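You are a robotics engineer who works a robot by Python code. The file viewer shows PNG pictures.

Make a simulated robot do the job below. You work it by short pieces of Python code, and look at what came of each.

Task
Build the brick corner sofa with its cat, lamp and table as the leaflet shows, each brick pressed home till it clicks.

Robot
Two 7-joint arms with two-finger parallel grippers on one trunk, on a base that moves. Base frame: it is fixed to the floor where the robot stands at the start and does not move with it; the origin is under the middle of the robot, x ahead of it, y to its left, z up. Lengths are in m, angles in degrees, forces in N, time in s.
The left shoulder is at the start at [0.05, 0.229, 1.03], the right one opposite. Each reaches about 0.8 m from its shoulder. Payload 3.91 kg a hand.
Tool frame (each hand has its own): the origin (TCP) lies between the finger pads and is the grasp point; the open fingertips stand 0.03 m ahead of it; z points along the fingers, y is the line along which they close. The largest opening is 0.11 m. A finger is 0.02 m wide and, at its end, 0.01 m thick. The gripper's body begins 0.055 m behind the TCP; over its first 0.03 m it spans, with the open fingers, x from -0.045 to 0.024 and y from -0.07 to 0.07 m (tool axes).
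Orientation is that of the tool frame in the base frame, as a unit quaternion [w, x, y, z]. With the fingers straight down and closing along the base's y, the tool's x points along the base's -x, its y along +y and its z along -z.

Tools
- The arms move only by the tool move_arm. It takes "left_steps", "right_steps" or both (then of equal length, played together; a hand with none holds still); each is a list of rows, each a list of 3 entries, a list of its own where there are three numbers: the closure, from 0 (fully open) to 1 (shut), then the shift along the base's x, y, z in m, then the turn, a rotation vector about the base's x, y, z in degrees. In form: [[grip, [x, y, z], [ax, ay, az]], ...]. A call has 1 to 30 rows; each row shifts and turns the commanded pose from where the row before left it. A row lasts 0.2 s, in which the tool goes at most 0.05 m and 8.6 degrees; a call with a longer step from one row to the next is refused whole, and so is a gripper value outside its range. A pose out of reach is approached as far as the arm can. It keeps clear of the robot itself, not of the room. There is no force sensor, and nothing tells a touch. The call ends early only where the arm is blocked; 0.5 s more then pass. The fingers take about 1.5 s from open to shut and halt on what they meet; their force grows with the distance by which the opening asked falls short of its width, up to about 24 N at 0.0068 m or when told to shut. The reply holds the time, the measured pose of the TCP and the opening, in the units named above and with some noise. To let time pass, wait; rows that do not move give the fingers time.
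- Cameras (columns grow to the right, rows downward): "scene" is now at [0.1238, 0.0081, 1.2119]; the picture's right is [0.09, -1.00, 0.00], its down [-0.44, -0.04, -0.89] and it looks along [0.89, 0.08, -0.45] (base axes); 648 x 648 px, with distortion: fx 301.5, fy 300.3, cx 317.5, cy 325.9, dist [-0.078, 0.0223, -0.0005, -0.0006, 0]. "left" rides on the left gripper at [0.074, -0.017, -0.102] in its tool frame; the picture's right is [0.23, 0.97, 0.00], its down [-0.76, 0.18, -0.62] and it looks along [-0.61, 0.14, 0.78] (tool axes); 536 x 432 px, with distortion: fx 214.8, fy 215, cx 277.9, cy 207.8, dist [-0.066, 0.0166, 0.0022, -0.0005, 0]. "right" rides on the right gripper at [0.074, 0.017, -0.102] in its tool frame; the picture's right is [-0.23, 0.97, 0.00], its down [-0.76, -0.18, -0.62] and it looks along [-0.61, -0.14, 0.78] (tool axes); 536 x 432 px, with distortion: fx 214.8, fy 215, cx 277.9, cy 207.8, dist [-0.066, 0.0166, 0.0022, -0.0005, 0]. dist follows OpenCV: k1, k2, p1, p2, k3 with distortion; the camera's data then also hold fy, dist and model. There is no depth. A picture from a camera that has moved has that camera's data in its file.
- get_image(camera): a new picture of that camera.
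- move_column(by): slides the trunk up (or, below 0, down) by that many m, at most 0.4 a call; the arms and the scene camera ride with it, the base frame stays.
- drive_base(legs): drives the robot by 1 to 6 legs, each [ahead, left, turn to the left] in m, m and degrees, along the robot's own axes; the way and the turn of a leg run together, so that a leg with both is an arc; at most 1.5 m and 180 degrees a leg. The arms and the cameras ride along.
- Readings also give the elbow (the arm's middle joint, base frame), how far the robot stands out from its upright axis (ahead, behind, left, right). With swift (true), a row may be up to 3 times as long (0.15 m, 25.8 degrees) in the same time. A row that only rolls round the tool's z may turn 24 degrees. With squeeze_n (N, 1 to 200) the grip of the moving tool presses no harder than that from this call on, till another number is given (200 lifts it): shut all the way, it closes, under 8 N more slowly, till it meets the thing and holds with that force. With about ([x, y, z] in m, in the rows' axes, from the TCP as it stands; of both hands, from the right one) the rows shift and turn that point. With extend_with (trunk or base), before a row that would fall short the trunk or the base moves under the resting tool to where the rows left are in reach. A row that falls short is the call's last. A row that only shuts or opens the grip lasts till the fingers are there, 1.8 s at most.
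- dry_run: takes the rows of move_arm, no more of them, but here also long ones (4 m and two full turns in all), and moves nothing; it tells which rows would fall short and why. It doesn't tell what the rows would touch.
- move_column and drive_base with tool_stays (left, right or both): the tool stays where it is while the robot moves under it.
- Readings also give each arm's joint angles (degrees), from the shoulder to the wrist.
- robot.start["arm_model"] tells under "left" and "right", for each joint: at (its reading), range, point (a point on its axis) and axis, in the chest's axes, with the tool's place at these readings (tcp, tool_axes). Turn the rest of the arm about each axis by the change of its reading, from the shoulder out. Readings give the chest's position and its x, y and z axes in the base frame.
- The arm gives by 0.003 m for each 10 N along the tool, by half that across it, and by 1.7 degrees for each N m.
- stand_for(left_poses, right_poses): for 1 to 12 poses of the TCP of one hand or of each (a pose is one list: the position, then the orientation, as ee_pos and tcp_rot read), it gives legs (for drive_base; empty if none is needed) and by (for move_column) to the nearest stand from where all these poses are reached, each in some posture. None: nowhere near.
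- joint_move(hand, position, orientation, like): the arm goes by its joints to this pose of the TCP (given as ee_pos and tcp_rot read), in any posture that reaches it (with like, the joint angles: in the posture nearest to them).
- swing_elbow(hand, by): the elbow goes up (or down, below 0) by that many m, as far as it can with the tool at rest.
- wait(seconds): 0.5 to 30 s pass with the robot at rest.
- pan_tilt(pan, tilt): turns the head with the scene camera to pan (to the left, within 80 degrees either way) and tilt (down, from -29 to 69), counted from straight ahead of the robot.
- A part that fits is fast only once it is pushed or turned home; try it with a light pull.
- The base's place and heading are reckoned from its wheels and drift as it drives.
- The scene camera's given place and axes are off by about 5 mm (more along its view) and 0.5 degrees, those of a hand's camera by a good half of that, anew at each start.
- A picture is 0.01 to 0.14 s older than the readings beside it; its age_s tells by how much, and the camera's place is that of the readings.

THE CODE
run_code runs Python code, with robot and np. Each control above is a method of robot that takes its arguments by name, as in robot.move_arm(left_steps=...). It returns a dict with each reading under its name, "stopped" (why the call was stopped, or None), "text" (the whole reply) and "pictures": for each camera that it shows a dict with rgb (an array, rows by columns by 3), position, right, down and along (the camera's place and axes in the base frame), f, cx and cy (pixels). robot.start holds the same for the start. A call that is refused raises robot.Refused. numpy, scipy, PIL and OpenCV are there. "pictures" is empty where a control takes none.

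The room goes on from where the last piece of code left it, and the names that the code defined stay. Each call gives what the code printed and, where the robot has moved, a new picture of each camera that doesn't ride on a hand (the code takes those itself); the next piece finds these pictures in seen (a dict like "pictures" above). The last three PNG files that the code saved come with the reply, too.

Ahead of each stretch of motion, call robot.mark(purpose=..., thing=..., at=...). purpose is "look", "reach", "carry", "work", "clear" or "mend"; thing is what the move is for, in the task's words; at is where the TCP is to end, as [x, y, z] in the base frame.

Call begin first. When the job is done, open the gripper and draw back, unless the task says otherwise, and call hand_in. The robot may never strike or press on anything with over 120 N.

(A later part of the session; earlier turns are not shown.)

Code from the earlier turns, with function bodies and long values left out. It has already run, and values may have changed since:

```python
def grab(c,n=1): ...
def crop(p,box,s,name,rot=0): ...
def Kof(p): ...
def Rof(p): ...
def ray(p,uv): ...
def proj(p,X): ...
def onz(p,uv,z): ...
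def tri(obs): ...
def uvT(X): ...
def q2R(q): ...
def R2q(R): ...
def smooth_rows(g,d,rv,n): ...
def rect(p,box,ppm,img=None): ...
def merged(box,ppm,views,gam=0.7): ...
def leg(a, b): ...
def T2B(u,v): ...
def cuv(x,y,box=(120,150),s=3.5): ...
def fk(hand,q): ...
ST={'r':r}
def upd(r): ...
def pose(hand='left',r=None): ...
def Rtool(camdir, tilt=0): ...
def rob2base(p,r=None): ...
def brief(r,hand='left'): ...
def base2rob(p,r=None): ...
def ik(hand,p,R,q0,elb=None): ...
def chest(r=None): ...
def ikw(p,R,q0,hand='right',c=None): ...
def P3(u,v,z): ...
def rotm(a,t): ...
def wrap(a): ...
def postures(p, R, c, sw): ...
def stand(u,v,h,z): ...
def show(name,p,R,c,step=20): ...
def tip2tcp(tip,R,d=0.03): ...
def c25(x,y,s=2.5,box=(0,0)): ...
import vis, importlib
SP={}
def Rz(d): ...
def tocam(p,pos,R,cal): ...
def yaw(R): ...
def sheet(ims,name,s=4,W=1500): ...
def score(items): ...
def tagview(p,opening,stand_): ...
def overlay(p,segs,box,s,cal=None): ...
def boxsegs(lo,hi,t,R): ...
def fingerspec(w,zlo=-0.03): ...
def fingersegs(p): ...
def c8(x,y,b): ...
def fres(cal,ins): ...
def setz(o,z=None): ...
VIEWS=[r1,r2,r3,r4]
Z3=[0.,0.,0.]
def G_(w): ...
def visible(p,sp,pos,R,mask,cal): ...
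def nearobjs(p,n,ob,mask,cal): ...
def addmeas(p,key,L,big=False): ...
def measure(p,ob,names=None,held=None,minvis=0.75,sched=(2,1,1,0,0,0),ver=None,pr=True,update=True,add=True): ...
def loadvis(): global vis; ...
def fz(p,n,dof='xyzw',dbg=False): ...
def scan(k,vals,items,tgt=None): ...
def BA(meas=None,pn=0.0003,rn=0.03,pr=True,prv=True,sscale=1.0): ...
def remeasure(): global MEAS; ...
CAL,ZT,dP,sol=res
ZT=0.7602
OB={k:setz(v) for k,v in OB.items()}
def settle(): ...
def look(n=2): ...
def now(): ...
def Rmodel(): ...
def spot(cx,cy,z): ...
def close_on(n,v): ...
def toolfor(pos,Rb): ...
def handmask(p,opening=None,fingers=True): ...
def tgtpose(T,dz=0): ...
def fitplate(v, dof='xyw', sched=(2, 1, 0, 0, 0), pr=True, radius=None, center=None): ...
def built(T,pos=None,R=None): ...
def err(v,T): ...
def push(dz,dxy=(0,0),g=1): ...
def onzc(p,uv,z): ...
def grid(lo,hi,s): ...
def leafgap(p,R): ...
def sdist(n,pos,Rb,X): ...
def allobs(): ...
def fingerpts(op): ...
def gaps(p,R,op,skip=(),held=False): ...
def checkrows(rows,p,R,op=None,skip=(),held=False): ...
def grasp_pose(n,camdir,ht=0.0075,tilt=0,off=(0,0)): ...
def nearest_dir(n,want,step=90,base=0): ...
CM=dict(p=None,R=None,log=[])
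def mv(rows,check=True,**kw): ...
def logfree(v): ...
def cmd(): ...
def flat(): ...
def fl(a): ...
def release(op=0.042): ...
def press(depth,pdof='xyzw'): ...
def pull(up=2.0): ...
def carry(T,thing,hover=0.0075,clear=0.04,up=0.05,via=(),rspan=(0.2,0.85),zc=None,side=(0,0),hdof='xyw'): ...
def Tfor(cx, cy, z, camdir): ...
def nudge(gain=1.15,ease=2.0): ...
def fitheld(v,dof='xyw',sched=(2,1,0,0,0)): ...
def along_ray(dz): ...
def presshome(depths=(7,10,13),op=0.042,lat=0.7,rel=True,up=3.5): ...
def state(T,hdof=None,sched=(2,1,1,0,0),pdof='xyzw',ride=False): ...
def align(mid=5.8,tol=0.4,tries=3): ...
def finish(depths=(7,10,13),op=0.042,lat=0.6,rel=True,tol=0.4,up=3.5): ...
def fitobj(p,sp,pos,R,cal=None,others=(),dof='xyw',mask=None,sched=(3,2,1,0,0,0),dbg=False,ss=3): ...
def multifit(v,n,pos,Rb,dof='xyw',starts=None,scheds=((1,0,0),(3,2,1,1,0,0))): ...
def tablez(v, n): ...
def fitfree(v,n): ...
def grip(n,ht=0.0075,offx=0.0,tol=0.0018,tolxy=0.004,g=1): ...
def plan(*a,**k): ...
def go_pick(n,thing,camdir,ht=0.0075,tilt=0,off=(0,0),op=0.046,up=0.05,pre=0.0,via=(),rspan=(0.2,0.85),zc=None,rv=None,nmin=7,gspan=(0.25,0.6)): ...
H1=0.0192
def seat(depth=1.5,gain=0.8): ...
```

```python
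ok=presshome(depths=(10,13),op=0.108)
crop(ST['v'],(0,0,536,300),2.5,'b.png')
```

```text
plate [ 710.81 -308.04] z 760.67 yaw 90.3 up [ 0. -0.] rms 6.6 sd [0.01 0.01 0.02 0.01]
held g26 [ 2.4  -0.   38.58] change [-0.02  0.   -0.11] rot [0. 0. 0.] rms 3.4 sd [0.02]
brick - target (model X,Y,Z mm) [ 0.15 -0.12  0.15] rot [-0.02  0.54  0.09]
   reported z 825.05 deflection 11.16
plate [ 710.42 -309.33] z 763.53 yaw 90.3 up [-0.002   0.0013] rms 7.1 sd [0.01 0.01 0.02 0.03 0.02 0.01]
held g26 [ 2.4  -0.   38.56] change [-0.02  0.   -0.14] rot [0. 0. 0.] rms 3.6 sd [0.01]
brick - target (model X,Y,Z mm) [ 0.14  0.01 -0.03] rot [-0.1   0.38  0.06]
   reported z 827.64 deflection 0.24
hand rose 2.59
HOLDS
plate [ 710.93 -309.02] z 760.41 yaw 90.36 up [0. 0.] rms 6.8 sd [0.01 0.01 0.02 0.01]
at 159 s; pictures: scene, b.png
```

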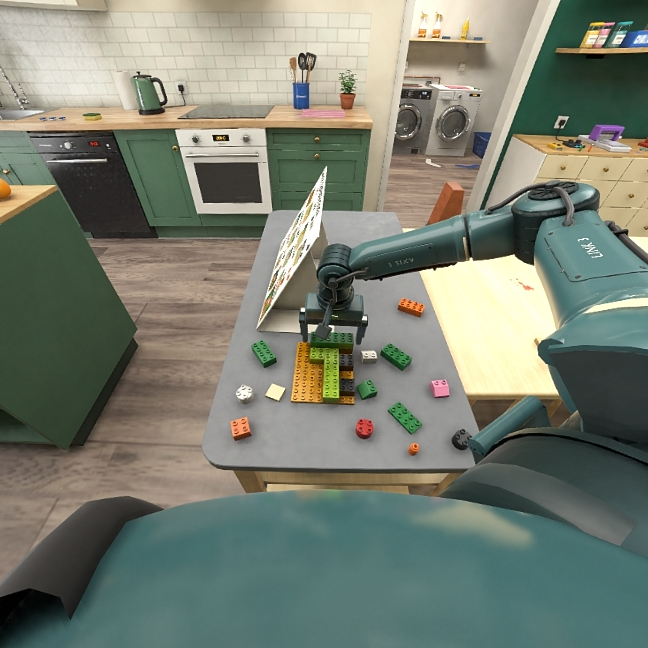

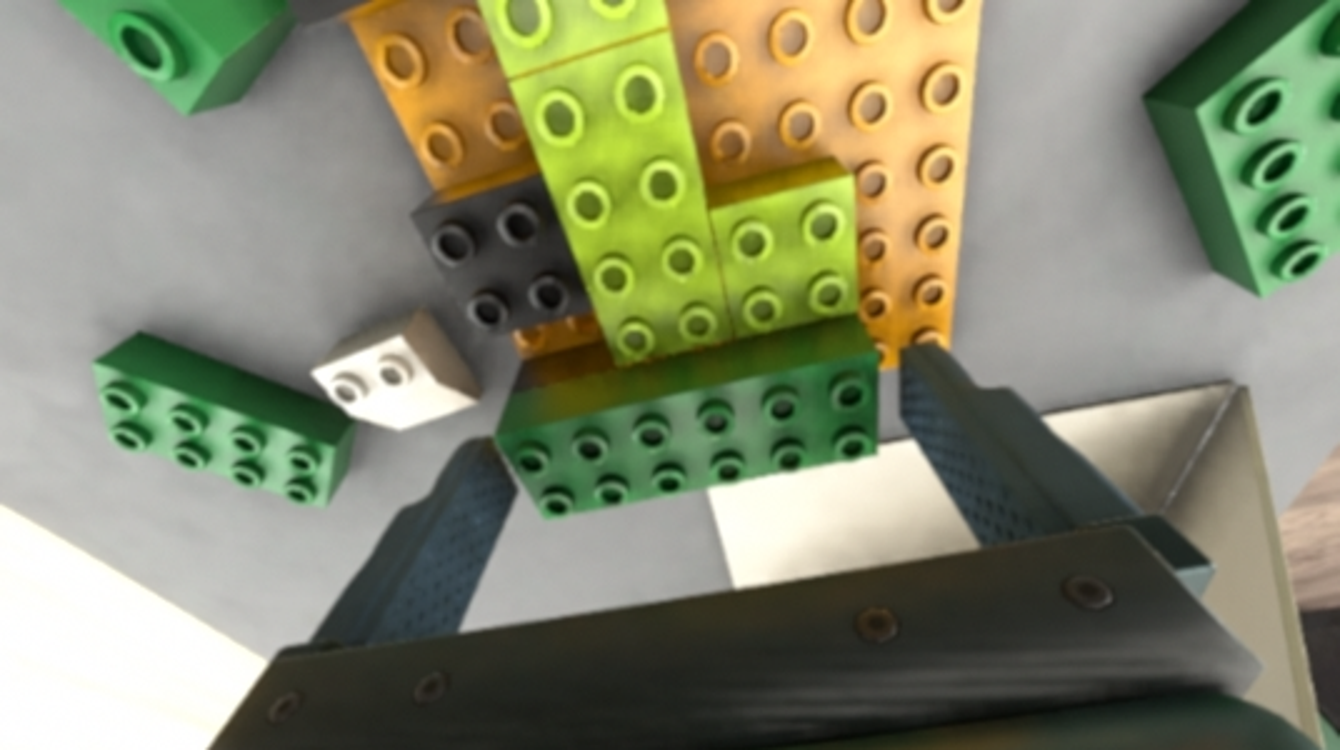

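```python
def finish(depths=(7,10,13),op=0.042,lat=0.6,rel=True,up=3.5):
    robot.mark(purpose='work',thing=ST['thing'],at=fl(tgtpose(ST['T'])[0]))
    e,w=ST['e']
    if np.hypot(e[0],e[1])>1.3 or np.abs(w).max()>0.6:
        if not align(tol=1.3,tries=2): print('NO ALIGN'); return False
    e,w=seat()
    if np.hypot(e[0],e[1])>lat or abs(w[2])>1.2 or e[2]>4.0: print('NOT CAUGHT'); return False
    return presshome(depths,op,rel=rel,up=up)
OB['g24a']=(P3(0.574,-0.2725,ZT),Rz(22-53.3))
go_pick('g24a','green 2x4 brick',nearest_dir('g24a',307,180),op=0.048,up=0.04,nmin=11,via=[P3(0.66,-0.30,0.865)],gspan=(0.3,0.65))
crop(ST['v'],(0,0,536,300),2.5,'a.png')
```

```text
fingers at grasp [(7.5, 'table'), (37.6, 'plate'), (61.5, 'wr')] leaflet (np.float64(0.013491590975769373), 0)
rows 11 least gap (5.6, 'g26', 0) leaflet [ 0.013  0.    10.   ]
t 161.2 uv [ 0.5728 -0.2714] z 0.7979 camdir -31.32 zax [ 0.0049  0.0028 -1.    ] open 0.0481 q [81.8, 25.5, -109.1, 69.9, -89.5, 66.5, -137.9] elb [ 0.8384 -0.3448] 1.1076
landed [-0.64  0.85 -0.51]
   meas-cmd [-2.68  1.18 -0.73  0.05 -0.17  0.01]
g24a moved by [-0.7  0.8] 0.0 rms 3.9
at 161 s; pictures: scene, a.png
```

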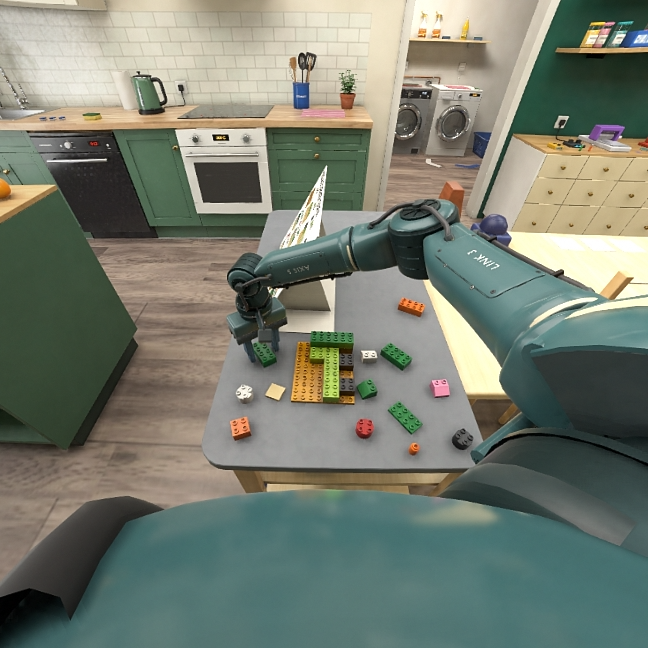

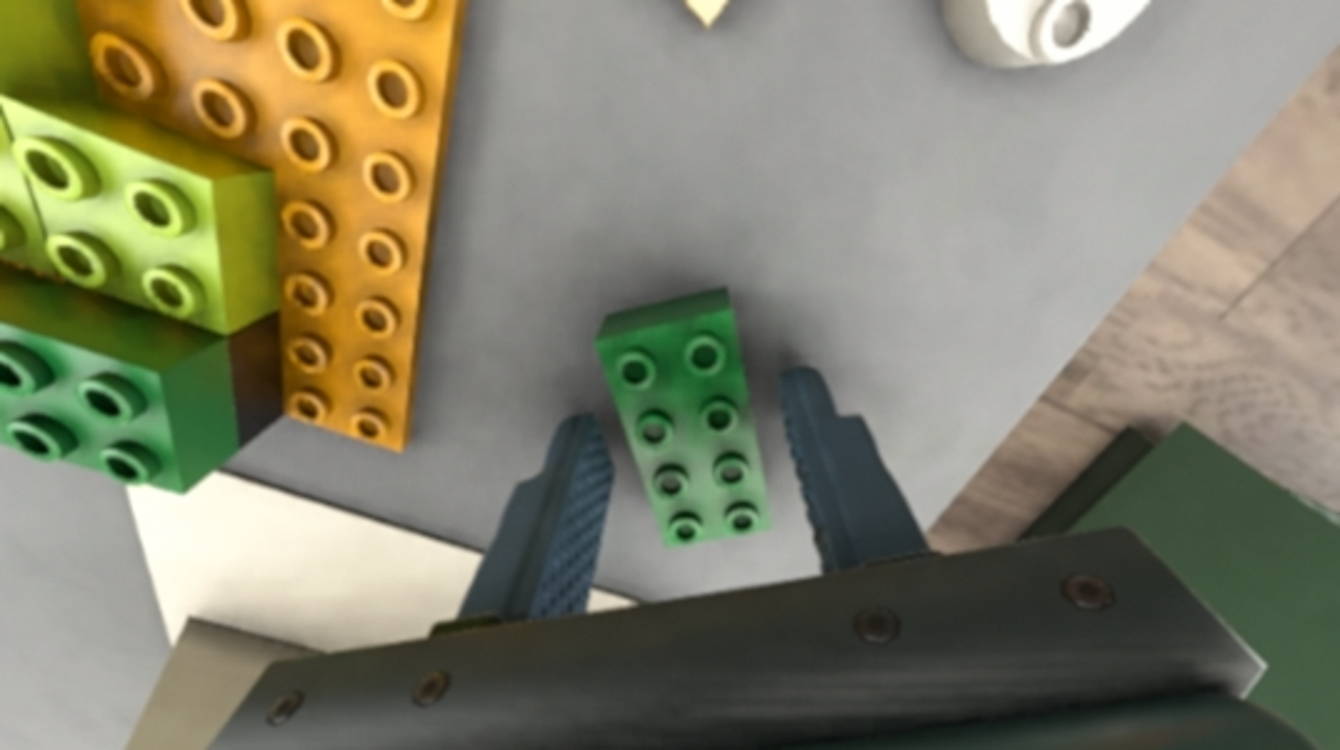

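```python
grip('g24a')
carry(Tfor(4,7,H1,270),'green 2x4 brick',side=(0.003,0),clear=0.038,via=[P3(0.65,-0.31,0.862)])
crop(ST['v'],(0,0,536,300),2.5,'a.png')
e,w=ST['e']; assert np.hypot(e[0],e[1])<6
ok=finish()
crop(ST['v'],(0,0,536,300),2.5,'b.png')
```

```text
g24a free z 760.66 +- 0.1 rms 3.9 in tool [ 0.14  0.59 36.53] yaw off 0.06
table z by []
table z used 760.66
opening 0.0306
held [ 0.16  0.   36.53]
camdir -89.6 fingers at target [(2.6, 'l24b'), (4.1, 'k2'), (16.8, 'ws')] opened [(2.6, 'l24b'), (8.3, 'k2'), (14.1, 'ws')] leaflet (0.05581780669391219, 4)
rows 9 least gap (3.3, 'g26', 7) leaflet [0.013 0.    0.   ]
t 164.2 uv [ 0.7589 -0.2946] z 0.8303 camdir -67.82 zax [ 0.0011  0.0017 -1.    ] open 0.0306 q [90.1, 60.5, -115.6, 105.5, -97.2, 65.7, -100.5] elb [ 1.021  -0.3655] 1.1474
plate [ 711.01 -309.05] z 760.63 yaw 90.44 up [-0. -0.] rms 7.6 sd [0.01 0.01 0.02 0.01]
held g24a [ 0.36  0.23 36.53] change [ 0.2   0.23 -0.  ] rot [-0.    0.   -0.31] rms 3.9 sd [0.04 0.03 0.08]
brick - target (model X,Y,Z mm) [ 3.27 -0.71  7.44] rot [ 0.01  0.   -0.37]
   reported z 830.2 deflection 0.37
   meas-cmd [-2.47  0.16  0.11  0.03 -0.04 -0.03]
plate [ 712.34 -308.63] z 760.81 yaw 90.34 up [-0.  0.] rms 7.2 sd [0.01 0.01 0.02 0.01]
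brick - target (model X,Y,Z mm) [ 0.45 -0.6   6.36] rot [-0.01  0.08 -0.32]
   reported z 829.29 deflection 1.12
   cmd [-2.77  0.56] -1.64 got [-2.82  0.12 -1.08]
plate [ 711.87 -307.44] z 758.54 yaw 90.48 up [-0.  0.] rms 7.5 sd [0.01 0.01 0.02 0.01]
brick - target (model X,Y,Z mm) [ 0.51 -0.23  4.26] rot [-0.08  0.2  -0.45]
   reported z 824.93 deflection 1.61
   seat cmd [-0.36  0.48] got [ 0.05  0.36 -2.1 ] chest [0.9838, -0.4806, 1.1556]
NOT CAUGHT
at 166 s; pictures: scene, a.png, b.png
```

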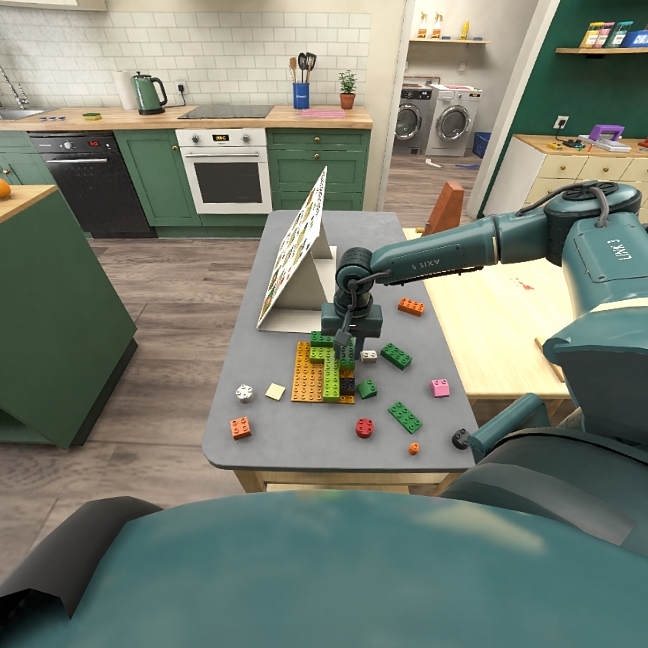

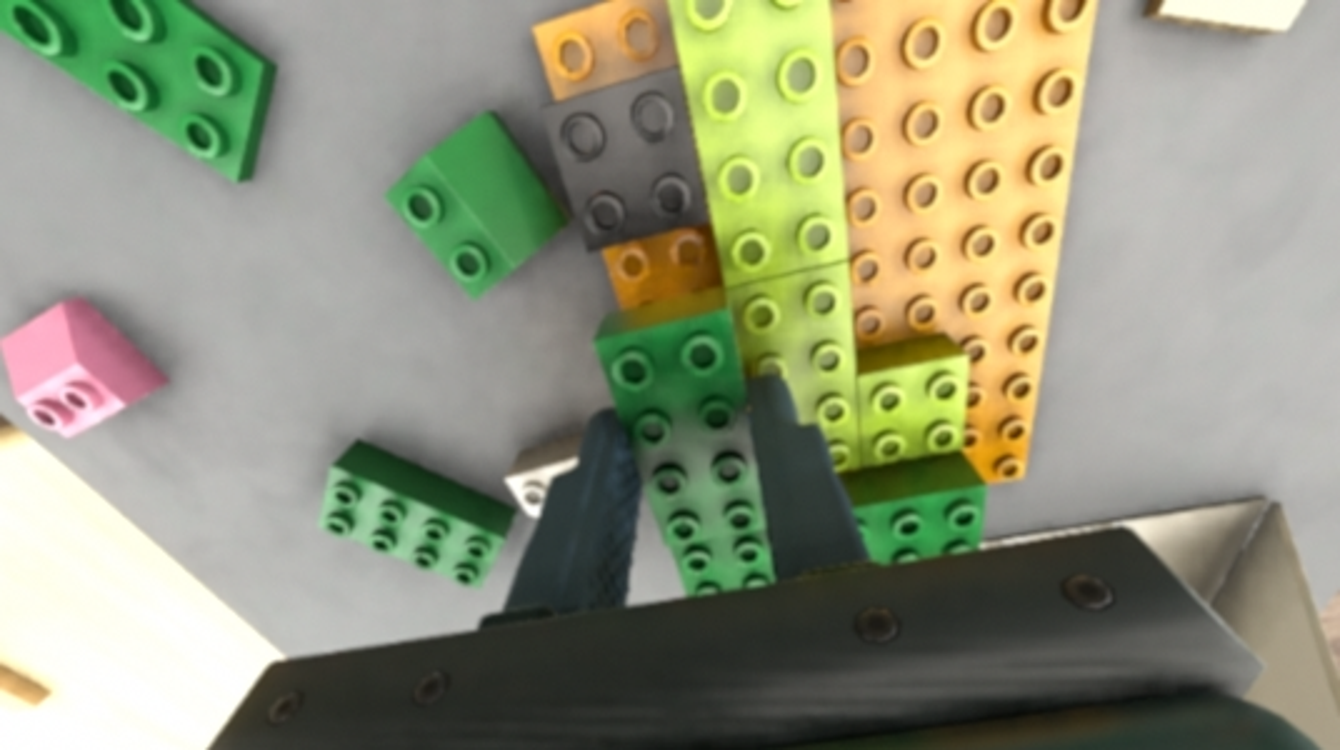

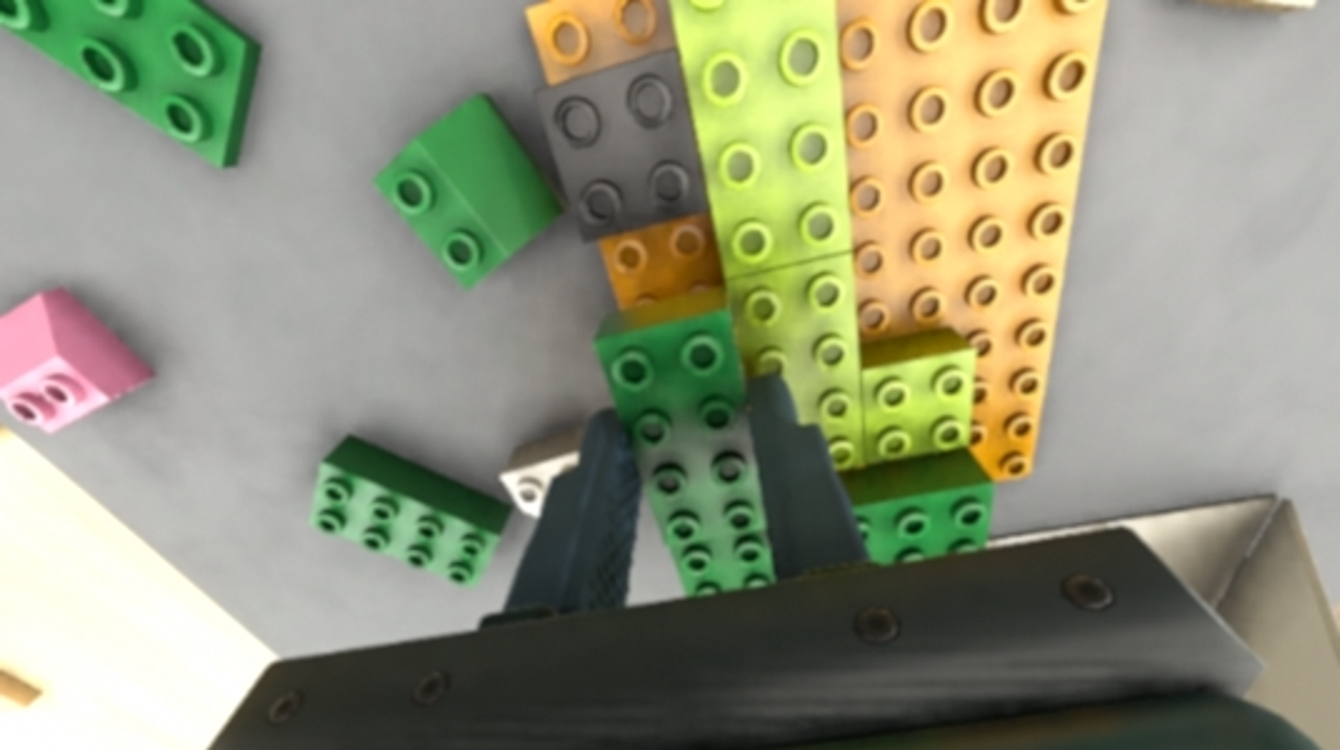

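```python
import inspect
e,w=state(ST['T'],hdof='xyw')
from PIL import Image
for i,im in enumerate(ST['ims']):
    (im if isinstance(im,Image.Image) else Image.fromarray(im)).save(f'im{i}.png')
```

```text
plate [ 711.87 -307.44] z 758.53 yaw 90.48 up [-0.  0.] rms 6.9 sd [0.01 0.01 0.02 0.01]
held g24a [ 0.4   0.23 36.53] change [ 0.03 -0.   -0.  ] rot [-0.   -0.    0.02] rms 3.6 sd [0.04 0.03 0.09]
brick - target (model X,Y,Z mm) [ 0.54 -0.23  4.27] rot [-0.08  0.2  -0.43]
   reported z 824.93 deflection 1.61
at 166 s; pictures: im0.png, im1.png
```

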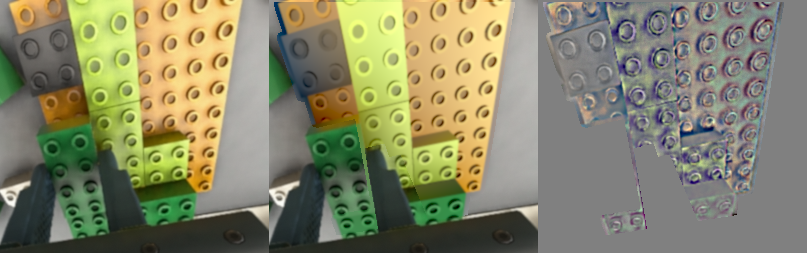

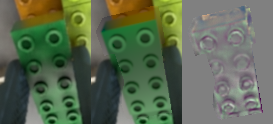

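```python
def slide(amount=1.5,down=0.0):
    e,w=ST['e']; d=-e[:2]/np.hypot(e[0],e[1])*amount
    mv([[1,fl(Rmodel().apply([d[0],d[1],-down])/1000),[0,0,float(-w[2]*0.7) if abs(w[2])>0.3 else 0.]]],check=False); e2,w2=state(ST['T']); print('   slide cmd',d.round(2),'got',(e2-e).round(2)); return e2,w2
robot.mark(purpose='work',thing=ST['thing'],at=fl(tgtpose(ST['T'])[0]))
e,w=slide(1.4)
```

```text
plate [ 712.09 -310.33] z 760.46 yaw 90.51 up [-0.  0.] rms 7.2 sd [0.01 0.01 0.02 0.01]
brick - target (model X,Y,Z mm) [ 0.46 -0.27  4.2 ] rot [-0.07  0.01 -0.37]
   reported z 826.79 deflection 3.48
   slide cmd [-1.29  0.54] got [-0.08 -0.04 -0.07]
at 166 s; pictures: scene
```

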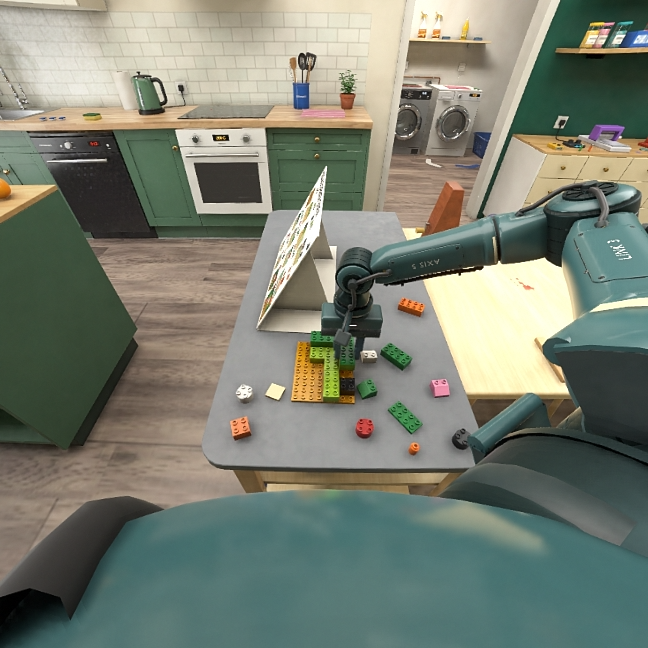

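```python
for i in range(3):
    v=look(); print((uvT(v['tcp'][0])*1000).round(2),round(v['tcp'][0][2]*1000,2), v['tcp'][1].as_rotvec(degrees=True).round(2))
e,w=state(ST['T'],hdof='xyw')
print(ST['r']['text'])
```

```text
[ 759.86 -293.89] 826.79 [ 149.58 -100.09    0.23]
[ 759.86 -293.89] 826.79 [ 149.58 -100.09    0.23]
[ 759.86 -293.89] 826.79 [ 149.58 -100.09    0.23]
plate [ 712.05 -310.31] z 760.46 yaw 90.51 up [-0.  0.] rms 7.3 sd [0.01 0.01 0.02 0.01]
held g24a [ 0.39  0.24 36.53] change [-0.01  0.01 -0.  ] rot [ 0.   -0.    0.02] rms 3.8 sd [0.04 0.03 0.09]
brick - target (model X,Y,Z mm) [ 0.48 -0.24  4.2 ] rot [-0.07  0.01 -0.36]
   reported z 826.79 deflection 3.48
clock: 165.9
left_ee_pos: [0.6124, -0.731, 0.8101]
left_tcp_rot: [0.0, -0.538, 0.843, 0.003]
left_opening: 0.0549
left_joint angles: [79.3, 115.6, -122.4, 135.4, 60.5, -58.0, -53.0]
left_elbow: [0.7463, -0.9466, 1.1678]
right_ee_pos: [0.8143, 0.0144, 0.8272]
right_tcp_rot: [-0.001, 0.83, -0.557, 0.0]
right_opening: 0.0306
right_joint angles: [89.6, 60.2, -115.5, 104.3, -97.0, 65.3, -101.5]
right_elbow: [1.082, 0.045, 1.1457]
right joints allow a turn about the tool's z of: [270.0, -70.0]
trunk travel left (down, up): [-0.374, 0.129]
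robot x, y, heading: [0.9835, -0.4814, 145.5]
stands out: [0.473, 0.295, 0.582, 0.559]
chest position: [0.9838, -0.4807, 1.1555]
chest axes: [[-0.8207, 0.5713, 0.0006], [-0.5713, -0.8207, -0.0004], [0.0003, -0.0006, 1.0]]
head pan, tilt: [-30.0, 44.9]
at 166 s; pictures: none, as the robot has not moved
```

```python
mv([[1,[0,0,0.0025],Z3]],check=False); e,w=state(ST['T'])
```

```text
plate [ 712.83 -306.88] z 759.67 yaw 90.5 up [-0.  0.] rms 8.1 sd [0.01 0.01 0.02 0.01]
brick - target (model X,Y,Z mm) [ 0.45 -0.31  4.29] rot [ 0.   -0.08 -0.37]
   reported z 826.09 deflection 0.28
at 166 s; pictures: scene
```

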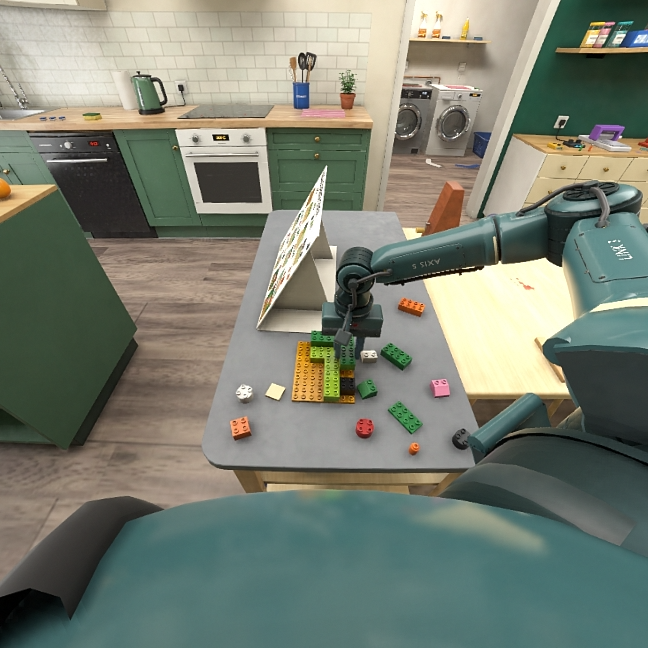

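```python
import cv2
print(len(VIEWS))
def flow(a,b,box):
    x0,y0,x1,y1=box
    A=cv2.cvtColor(np.asarray(a['rgb']).astype(np.uint8),cv2.COLOR_RGB2GRAY).astype(np.float32)[y0:y1,x0:x1]; B=cv2.cvtColor(np.asarray(b['rgb']).astype(np.uint8),cv2.COLOR_RGB2GRAY).astype(np.float32)[y0:y1,x0:x1]
    W=np.eye(2,3,dtype=np.float32); cc,W=cv2.findTransformECC(A,B,W,cv2.MOTION_TRANSLATION,(3,100,1e-6),None,3); return W[:,2].round(2)
Image.fromarray(np.asarray(VIEWS[-1]['rgb']).astype(np.uint8)).resize((1072,864),Image.BICUBIC).save('a.png')
for v in VIEWS[-9:]: print((uvT(v['tcp'][0])*1000).round(2),round(v['tcp'][0][2]*1000,2))
```

```text
95
[ 759.8  -292.39] 829.29
[ 759.7  -291.22] 824.93
[ 759.7  -291.22] 824.93
[ 759.86 -293.89] 826.79
[ 759.86 -293.89] 826.79
[ 759.86 -293.89] 826.79
[ 759.86 -293.89] 826.79
[ 759.86 -293.89] 826.79
[ 760.53 -290.39] 826.09
at 166 s; pictures: a.png
```

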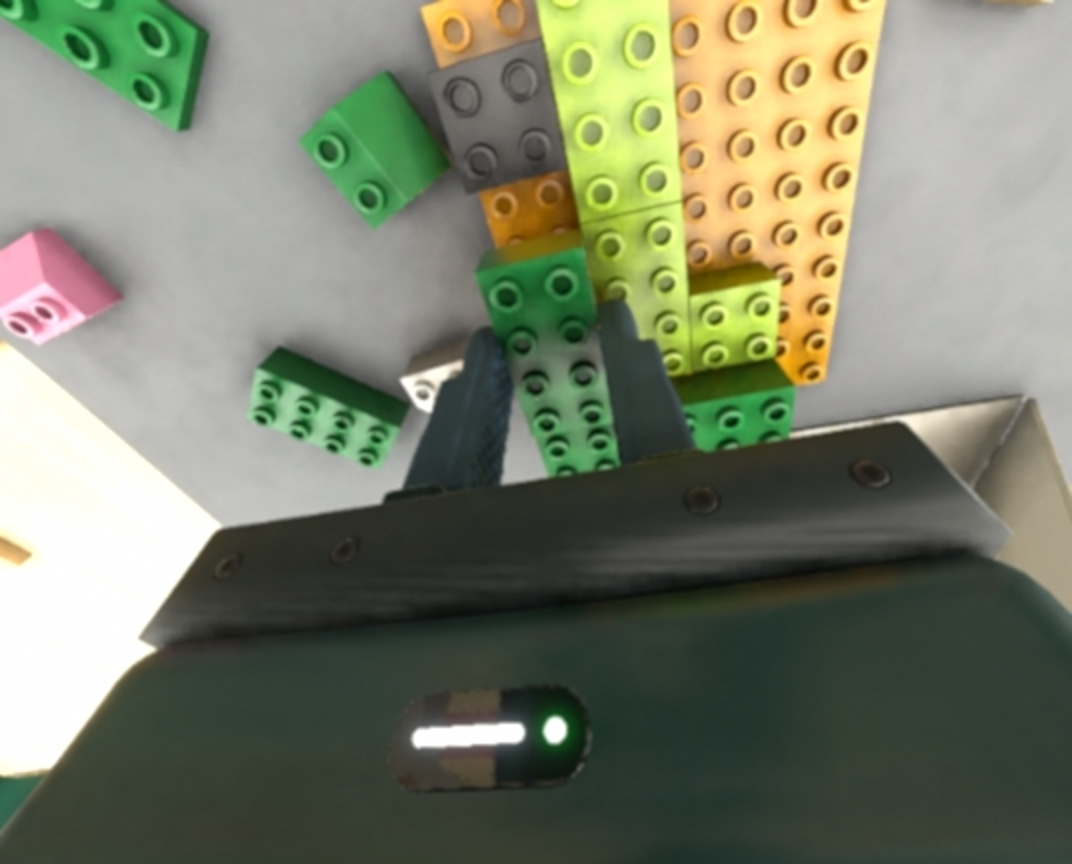

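```python
boxes={'gs':(145,30,215,120),'gp':(5,2,110,70),'g24b':(118,168,198,238),'plate':(345,5,440,130)}
for a,b in [(-9,-8),(-7,-6),(-2,-1)]:
    print(a,b,{k:flow(VIEWS[a],VIEWS[b],bx) for k,bx in boxes.items()})
```

```text
-9 -8 {'gs': array([-0.87, -0.65], dtype=float32), 'gp': array([-3.09, -1.88], dtype=float32), 'g24b': array([-0.8 ,  0.62], dtype=float32), 'plate': array([ 1.83, -0.12], dtype=float32)}
-7 -6 {'gs': array([ 0.05, -0.16], dtype=float32), 'gp': array([ 0.1, -0.2], dtype=float32), 'g24b': array([-0.19,  0.08], dtype=float32), 'plate': array([0.05, 0.16], dtype=float32)}
-2 -1 {'gs': array([ 0.11, -1.39], dtype=float32), 'gp': array([-0.25, -1.74], dtype=float32), 'g24b': array([ 0.02, -0.63], dtype=float32), 'plate': array([-0.09,  0.05], dtype=float32)}
at 166 s; pictures: none, as the robot has not moved
```

```python
keep=ST['held']
for v in VIEWS[-9:][::2]:
    ST['held']=keep
    h,Lh=fitheld(v,'xyzw',sched=(1,0,0,0,0,0,0))
ST['held']=keep
for dz in (-1.5,-1.0,-0.5,0,0.5,1.0):
    ST['held']=keep; along_ray(dz/1000); h,Lh=fitheld(VIEWS[-1],'xyw',sched=(0,0,0)); print(dz,round(Lh['rms'],3))
ST['held']=keep; ST['e']=err(ST['v'],ST['T'])
```

```text
held g24a [-0.13  0.04 37.7 ] change [-0.52 -0.2   1.17] rot [0.   0.   0.03] rms 3.6 sd [0.04 0.08 0.15 0.08]
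held g24a [-0.21 -0.   37.93] change [-0.61 -0.24  1.4 ] rot [-0.    0.    0.04] rms 3.5 sd [0.04 0.09 0.17 0.09]
held g24a [-0.2   0.01 37.89] change [-0.59 -0.23  1.36] rot [-0.    0.    0.01] rms 3.5 sd [0.04 0.09 0.17 0.09]
held g24a [-0.2   0.01 37.9 ] change [-0.59 -0.23  1.37] rot [-0.  0.  0.] rms 3.5 sd [0.04 0.09 0.17 0.09]
held g24a [-0.14  0.04 37.69] change [-0.53 -0.2   1.16] rot [-0.   -0.    0.01] rms 3.8 sd [0.03 0.08 0.15 0.08]
brick - target (model X,Y,Z mm) [-0.39 -0.09  2.79] rot [ 0.   -0.08 -0.37]
held g24a [-0.29 -0.02 38.02] change [ 0.17 -0.05  0.  ] rot [0.   0.   0.01] rms 3.8 sd [0.03 0.03 0.08]
-1.5 3.824
brick - target (model X,Y,Z mm) [-0.11 -0.17  3.29] rot [ 0.   -0.08 -0.37]
held g24a [-0.07  0.06 37.53] change [ 0.11 -0.03  0.  ] rot [-0. -0. -0.] rms 3.8 sd [0.03 0.03 0.08]
-1.0 3.849
brick - target (model X,Y,Z mm) [ 0.17 -0.24  3.79] rot [ 0.   -0.08 -0.37]
held g24a [ 0.15  0.15 37.03] change [ 0.04 -0.02  0.  ] rot [ 0.   -0.   -0.02] rms 3.9 sd [0.04 0.03 0.08]
-0.5 3.926
brick - target (model X,Y,Z mm) [ 0.45 -0.31  4.29] rot [ 0.   -0.08 -0.37]
held g24a [ 0.38  0.23 36.53] change [-0.01 -0.   -0.  ] rot [ 0.   -0.   -0.02] rms 4.1 sd [0.04 0.03 0.09]
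0 4.079
brick - target (model X,Y,Z mm) [ 0.73 -0.38  4.79] rot [ 0.   -0.08 -0.37]
held g24a [ 0.6   0.33 36.03] change [-0.07  0.02 -0.  ] rot [ 0.   -0.   -0.01] rms 4.3 sd [0.04 0.03 0.09]
0.5 4.284
brick - target (model X,Y,Z mm) [ 1.01 -0.46  5.29] rot [ 0.   -0.08 -0.37]
held g24a [ 0.84  0.42 35.53] change [-0.12  0.04 -0.  ] rot [-0.   -0.    0.01] rms 4.5 sd [0.04 0.03 0.1 ]
1.0 4.511
brick - target (model X,Y,Z mm) [ 0.45 -0.31  4.29] rot [ 0.   -0.08 -0.37]
at 166 s; pictures: none, as the robot has not moved
```

```python
ST['held']=h=fitheld(VIEWS[-1],'xyzw',sched=(1,0,0,0,0,0,0))[0]; ST['e']=err(ST['v'],ST['T']); ST['zfree']+=0.0012
robot.mark(purpose='work',thing=ST['thing'],at=fl(tgtpose(ST['T'])[0]))
ok=presshome(depths=(7.5,10,13)); print(ok)
```

```text
held g24a [-0.14  0.04 37.69] change [-0.53 -0.2   1.16] rot [-0.   -0.    0.01] rms 3.8 sd [0.03 0.08 0.15 0.08]
brick - target (model X,Y,Z mm) [-0.07 -0.11  3.13] rot [ 0.   -0.08 -0.36]
plate [ 712.69 -309.51] z 760.45 yaw 90.5 up [-0.  0.] rms 7.5 sd [0.01 0.01 0.02 0.01]
held g24a [-0.14  0.04 37.73] change [-0.    0.    0.04] rot [ 0.  0. -0.] rms 3.6 sd [0.05]
brick - target (model X,Y,Z mm) [-0.09 -0.13  0.17] rot [ 0.1   0.07 -0.39]
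   reported z 823.91 deflection 8.4
plate [ 712.78 -306.09] z 763.01 yaw 90.42 up [-0.0042 -0.0002] rms 7.5 sd [0.01 0.01 0.02 0.01 0.01 0.01]
held g24a [-0.14  0.04 37.73] change [-0.    0.    0.04] rot [0. 0. 0.] rms 3.7 sd [0.06]
brick - target (model X,Y,Z mm) [-0.08 -0.05 -0.09] rot [-0.09  0.11 -0.39]
   reported z 826.37 deflection -0.14
hand rose 2.46
HOLDS
plate [ 712.27 -307.7 ] z 759.7 yaw 90.6 up [ 0. -0.] rms 6.7 sd [0.01 0.01 0.01 0.01]
True
at 169 s; pictures: scene
```

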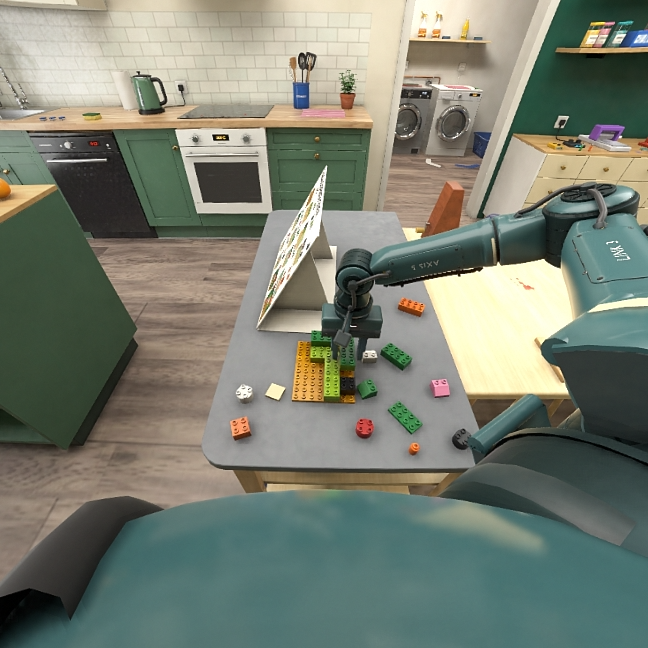

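```python
print(ST['r']['right joints allow a turn about the tool\'s z of'], {k:(uvT(v[0]).round(4),round(yaw(v[1])-22,1)) for k,v in OB.items()})
cd=nearest_dir('g24b',136,step=180); print(cd-22)
v=go_pick('g24b','green 2x4 brick',cd)
def save(ims=None):
    for i,im in enumerate(ims or ST['ims']):
        (im if isinstance(im,Image.Image) else Image.fromarray(np.asarray(im).astype(np.uint8))).save(f'im{i}.png')
save()
```

```text
[270.0, -70.0] {'g24b': (array([ 0.8745, -0.2642]), np.float64(-44.5)), 'pink': (array([ 0.9562, -0.3447]), np.float64(9.8)), 'rr': (array([ 0.7934, -0.446 ]), np.float64(-7.0)), 'ws': (array([ 0.8118, -0.264 ]), np.float64(-174.8)), 'tile': (array([ 0.6142, -0.3688]), np.float64(-18.6)), 'plate': (array([ 0.7123, -0.3077]), np.float64(90.6)), 'gp': (array([ 0.8747, -0.4127]), np.float64(-51.3)), 'gs': (array([ 0.8022, -0.3553]), np.float64(-70.1)), 'o11': (array([ 0.88  , -0.4798]), np.float64(-27.1)), 'o24': (array([ 0.94  , -0.0898]), np.float64(-22.4)), 'o22': (array([ 0.5621, -0.4567]), np.float64(22.5)), 'wr': (array([ 0.5546, -0.3832]), np.float64(68.0)), 'kr': (array([ 0.9733, -0.4575]), np.float64(40.4))}
135.5491659809392
fingers at grasp [(7.5, 'table'), (13.8, 'ws'), (53.7, 'gs')] leaflet (0.12960719190623674, 1)
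rows 26 least gap (4.2, 'l24b', 0) leaflet [0.054 4.    2.   ]
t 174.1 uv [ 0.8744 -0.2627] z 0.7991 camdir 157.16 zax [ 0.0016 -0.0024 -1.    ] open 0.0453 q [87.8, 75.2, -118.7, 100.8, -96.7, 60.0, 15.3] elb [ 1.0875 -0.4025] 1.1395
landed [0.19 0.97 0.71]
   meas-cmd [-1.98  1.34  0.43 -0.17 -0.09 -0.34]
g24b moved by [0.3 0.1] 0.0 rms 2.6
at 174 s; pictures: scene, im0.png
```

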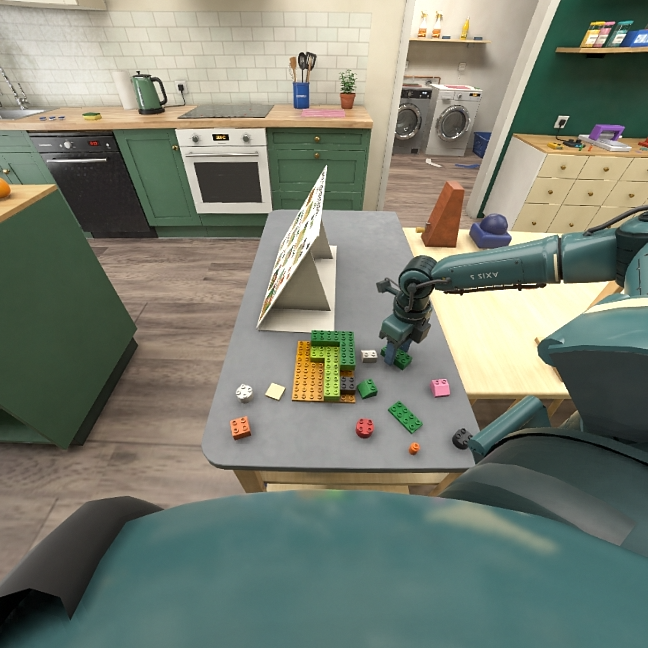

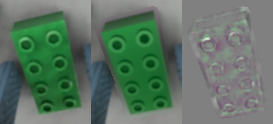

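```python
grip('g24b')
T=Tfor(8,7,H1,90); print(T)
carry(T,'green 2x4 brick',side=(0.003,0))
keep=ST['held']
h,Lh=fitheld(ST['v'],'xyzw',sched=(1,0,0,0,0,0,0)); ST['held']=h; err(ST['v'],T); ST['held']=keep
save()
```

```text
g24b free z 761.44 +- 0.11 rms 2.8 in tool [ 0.33 -0.48 36.98] yaw off 0.32
table z by [('plate', 760.65, 14.5, 3.7), ('ws', 760.76, 0.04, 4.0), ('gs', 761.12, 0.17, 2.8)]
table z used 760.95
opening 0.0306
held [ 0.09  0.   37.47]
(8, 7, 0.0192, 0)
camdir 90.6 fingers at target [(3.7, 'l24a'), (4.8, 'k3'), (13.8, 'gs')] opened [(3.7, 'l24a'), (9.0, 'k3'), (12.8, 'gs')] leaflet (0.10307250234666862, 1)
rows 9 least gap (3.3, 'g24a', 7) leaflet [0.083 1.    6.   ]
t 177.1 uv [ 0.7596 -0.3588] z 0.8313 camdir 112.59 zax [-0.0039 -0.0022 -1.    ] open 0.0306 q [89.4, 63.2, -116.0, 118.7, -103.5, 66.9, 90.8] elb [ 1.0357 -0.3689] 1.142
plate [ 713.66 -307.1 ] z 759.51 yaw 90.52 up [-0. -0.] rms 7.8 sd [0.01 0.01 0.02 0.01]
held g24b [ 0.09  0.04 37.47] change [ 0.    0.04 -0.  ] rot [ 0.   -0.   -0.13] rms 3.0 sd [0.02 0.02 0.05]
brick - target (model X,Y,Z mm) [ 3.92 -1.49  8.33] rot [0.04 0.15 0.03]
   reported z 830.91 deflection 0.14
   meas-cmd [-2.17  0.01 -0.05  0.14 -0.02 -0.01]
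held g24b [-0.33 -0.13 38.24] change [-0.42 -0.17  0.77] rot [ 0.    0.   -0.01] rms 3.0 sd [0.02 0.06 0.09 0.05]
brick - target (model X,Y,Z mm) [ 4.34 -1.66  7.56] rot [0.04 0.15 0.02]
at 177 s; pictures: scene, im0.png, im1.png
```

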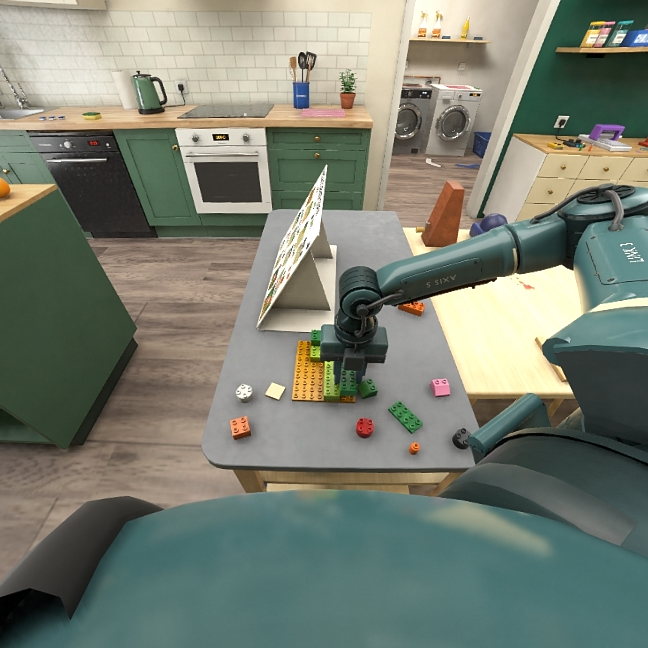

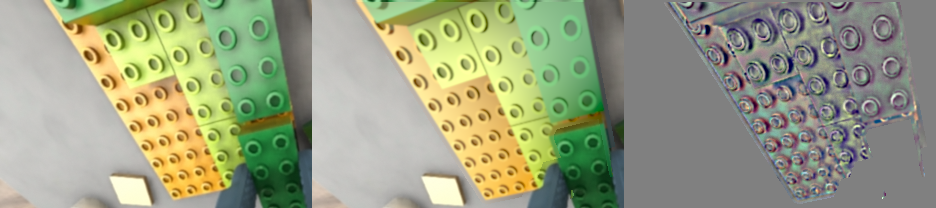

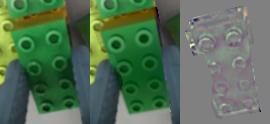

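```python
along_ray(-0.0003)
ok=finish(depths=(7.5,10,13)); print(ok)
```

```text
brick - target (model X,Y,Z mm) [ 4.09 -1.53  8.03] rot [0.04 0.15 0.03]
plate [ 713.24 -306.95] z 759.59 yaw 90.5 up [-0. -0.] rms 7.2 sd [0.01 0.01 0.02 0.01]
brick - target (model X,Y,Z mm) [0.39 0.23 5.59] rot [-0.04  0.06  0.09]
   reported z 828.54 deflection -0.06
   cmd [-3.59  1.38] -2.23 got [-3.7   1.77 -2.44]
plate [ 713.23 -306.03] z 761.25 yaw 90.72 up [ 0. -0.] rms 8.2 sd [0.01 0.01 0.02 0.01]
brick - target (model X,Y,Z mm) [-0.17 -0.14  3.17] rot [-0.11  0.12 -0.13]
   reported z 827.79 deflection 3.28
   seat cmd [-0.31 -0.19] got [-0.55 -0.38 -2.42] chest [0.9835, -0.4796, 1.1521]
plate [ 713.51 -305.19] z 760.16 yaw 90.91 up [-0. -0.] rms 7.8 sd [0.01 0.01 0.02 0.01]
held g24b [-0.08 -0.   37.81] change [-0.   -0.    0.04] rot [0. 0. 0.] rms 2.9 sd [0.04]
brick - target (model X,Y,Z mm) [-0.16  0.01  0.2 ] rot [ 0.17  0.19 -0.16]
   reported z 823.72 deflection 8.21
plate [ 713.83 -307.42] z 762.65 yaw 90.79 up [-0.0076  0.007 ] rms 7.4 sd [0.01 0.01 0.02 0.01 0.01 0.01]
held g24b [-0.08 -0.   37.81] change [0.   0.   0.04] rot [0. 0. 0.] rms 2.8 sd [0.04]
brick - target (model X,Y,Z mm) [-0.09  0.01 -0.16] rot [-0.2   0.45 -0.12]
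   reported z 826.52 deflection 0.0
hand rose 2.79
HOLDS
plate [ 713.44 -307.73] z 760.85 yaw 90.75 up [-0. -0.] rms 7.7 sd [0.01 0.01 0.02 0.01]
True
at 181 s; pictures: scene
```

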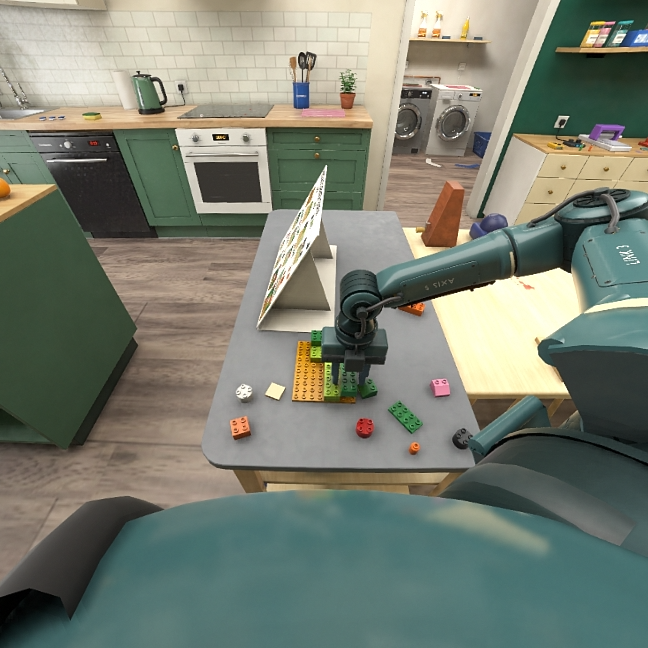

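```python
print(SP['ws'],SP['gs'],SP['pink'],SP['gp'],SP['tile'],SP['o11'],SP['rr'],SP['wr'],SP['kr'])
cd=nearest_dir('ws',95,step=90); print(cd-22)
tg,Rg=grasp_pose('ws',cd,0.0075,0,(0,0.002)); print(uvT(tg),uvT(OB['ws'][0]),gaps(tg,Rg,0.046,skip=('ws',)),leafgap(tg,Rg))
```

```text
{'kind': 'slope', 'n': (2, 2)} {'kind': 'slope', 'n': (2, 2)} {'kind': 'slope', 'n': (2, 2)} {'kind': 'box', 'n': (4, 2), 'h': 0.0064} {'kind': 'tile', 'n': (2, 2), 'h': 0.0064} {'kind': 'round', 'n': (1, 1)} {'kind': 'round', 'n': (2, 2)} {'kind': 'round', 'n': (2, 2)} {'kind': 'round', 'n': (2, 2)}
95.17102822685993
[ 0.812 -0.266] [ 0.8118 -0.264 ] [(-6.2, 'g24a'), (-0.9, 'k2'), (-0.3, 'g26')] (0.08289258940236366, 4)
at 181 s; pictures: none, as the robot has not moved
```

```python
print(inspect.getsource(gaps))
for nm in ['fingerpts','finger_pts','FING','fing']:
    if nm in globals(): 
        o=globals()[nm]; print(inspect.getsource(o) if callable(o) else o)
v=ST['v']; Image.fromarray(np.asarray(v['rgb']).astype(np.uint8)).resize((1072,864),Image.BICUBIC).save('a.png')
L=multifit(v,'ws',*OB['ws']); print(uvT(L['pos']),L['pos'][2],yaw(L['R'])-22,L['rms'], 'rel plate',Rmodel().inv().apply(L['pos']-OB['plate'][0])*1000); save([L['img']])
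```

```text
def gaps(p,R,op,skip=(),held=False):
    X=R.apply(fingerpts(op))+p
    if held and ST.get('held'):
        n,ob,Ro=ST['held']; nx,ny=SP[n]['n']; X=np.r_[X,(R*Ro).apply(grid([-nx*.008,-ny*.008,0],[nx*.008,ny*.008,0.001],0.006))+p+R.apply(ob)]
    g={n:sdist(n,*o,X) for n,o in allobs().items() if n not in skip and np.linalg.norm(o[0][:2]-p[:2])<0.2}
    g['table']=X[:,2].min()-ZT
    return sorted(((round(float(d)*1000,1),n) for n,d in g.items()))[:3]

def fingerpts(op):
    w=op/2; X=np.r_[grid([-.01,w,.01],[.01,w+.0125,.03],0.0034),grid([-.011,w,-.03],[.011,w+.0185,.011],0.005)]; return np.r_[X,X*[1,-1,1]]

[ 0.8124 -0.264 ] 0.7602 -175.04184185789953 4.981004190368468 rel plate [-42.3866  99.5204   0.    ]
at 181 s; pictures: a.png, im0.png
```

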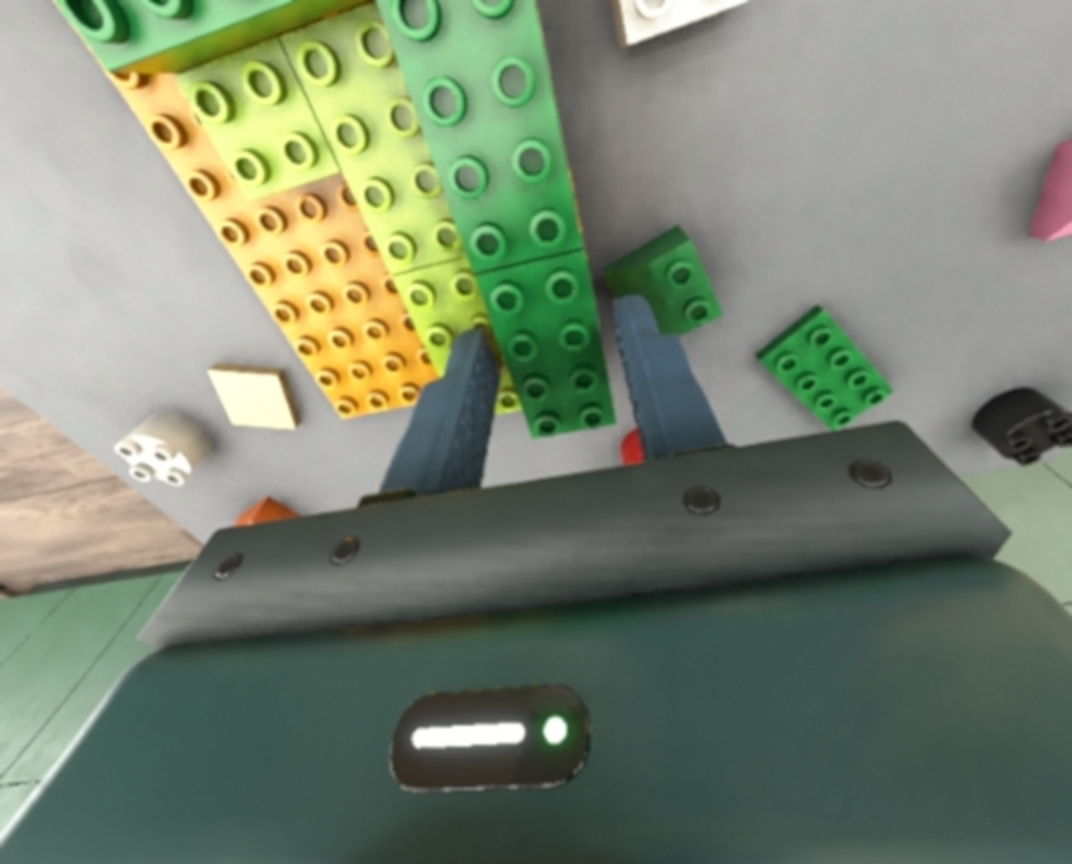

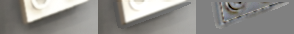

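```python
v=ST['v']; print([k for k in dir(vis) if not k.startswith('_')]); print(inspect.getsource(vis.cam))
im=Image.fromarray(np.asarray(v['rgb']).astype(np.uint8)).crop((295,135,375,240)).resize((800,1050),Image.BICUBIC); im.save('a.png'); print(ST['r']['right_opening']); print(v.keys()); print(CAL); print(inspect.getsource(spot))
```

```text
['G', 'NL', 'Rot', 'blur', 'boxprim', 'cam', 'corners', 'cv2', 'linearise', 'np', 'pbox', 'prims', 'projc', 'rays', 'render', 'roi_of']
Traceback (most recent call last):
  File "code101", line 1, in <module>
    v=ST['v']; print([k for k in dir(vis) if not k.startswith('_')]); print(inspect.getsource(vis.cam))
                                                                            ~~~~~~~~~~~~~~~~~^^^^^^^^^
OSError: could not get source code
at 181 s; pictures: none, as the robot has not moved
```

```python
im=Image.fromarray(np.asarray(v['rgb']).astype(np.uint8)).crop((295,135,375,240)).resize((800,1050),Image.BICUBIC); im.save('a.png'); print(ST['r']['right_opening']); print(v.keys()); print(CAL)
print(vis.cam(v,CAL))
```

```text
0.0416
dict_keys(['position', 'right', 'down', 'along', 'f', 'cx', 'cy', 'fy', 'dist', 'model', 'age_s', 'rgb', 'f32', 'tcp', 'opening', 'stand'])
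[ 0.0011  0.0024  0.0047 -0.0028  0.0009 -0.0005]
(array([0.8284, 0.0272, 0.9234]), array([[ 0.9859,  0.1672, -0.001 ],
       [ 0.1304, -0.7658,  0.6297],
       [ 0.1045, -0.621 , -0.7768]]))
at 181 s; pictures: a.png
```

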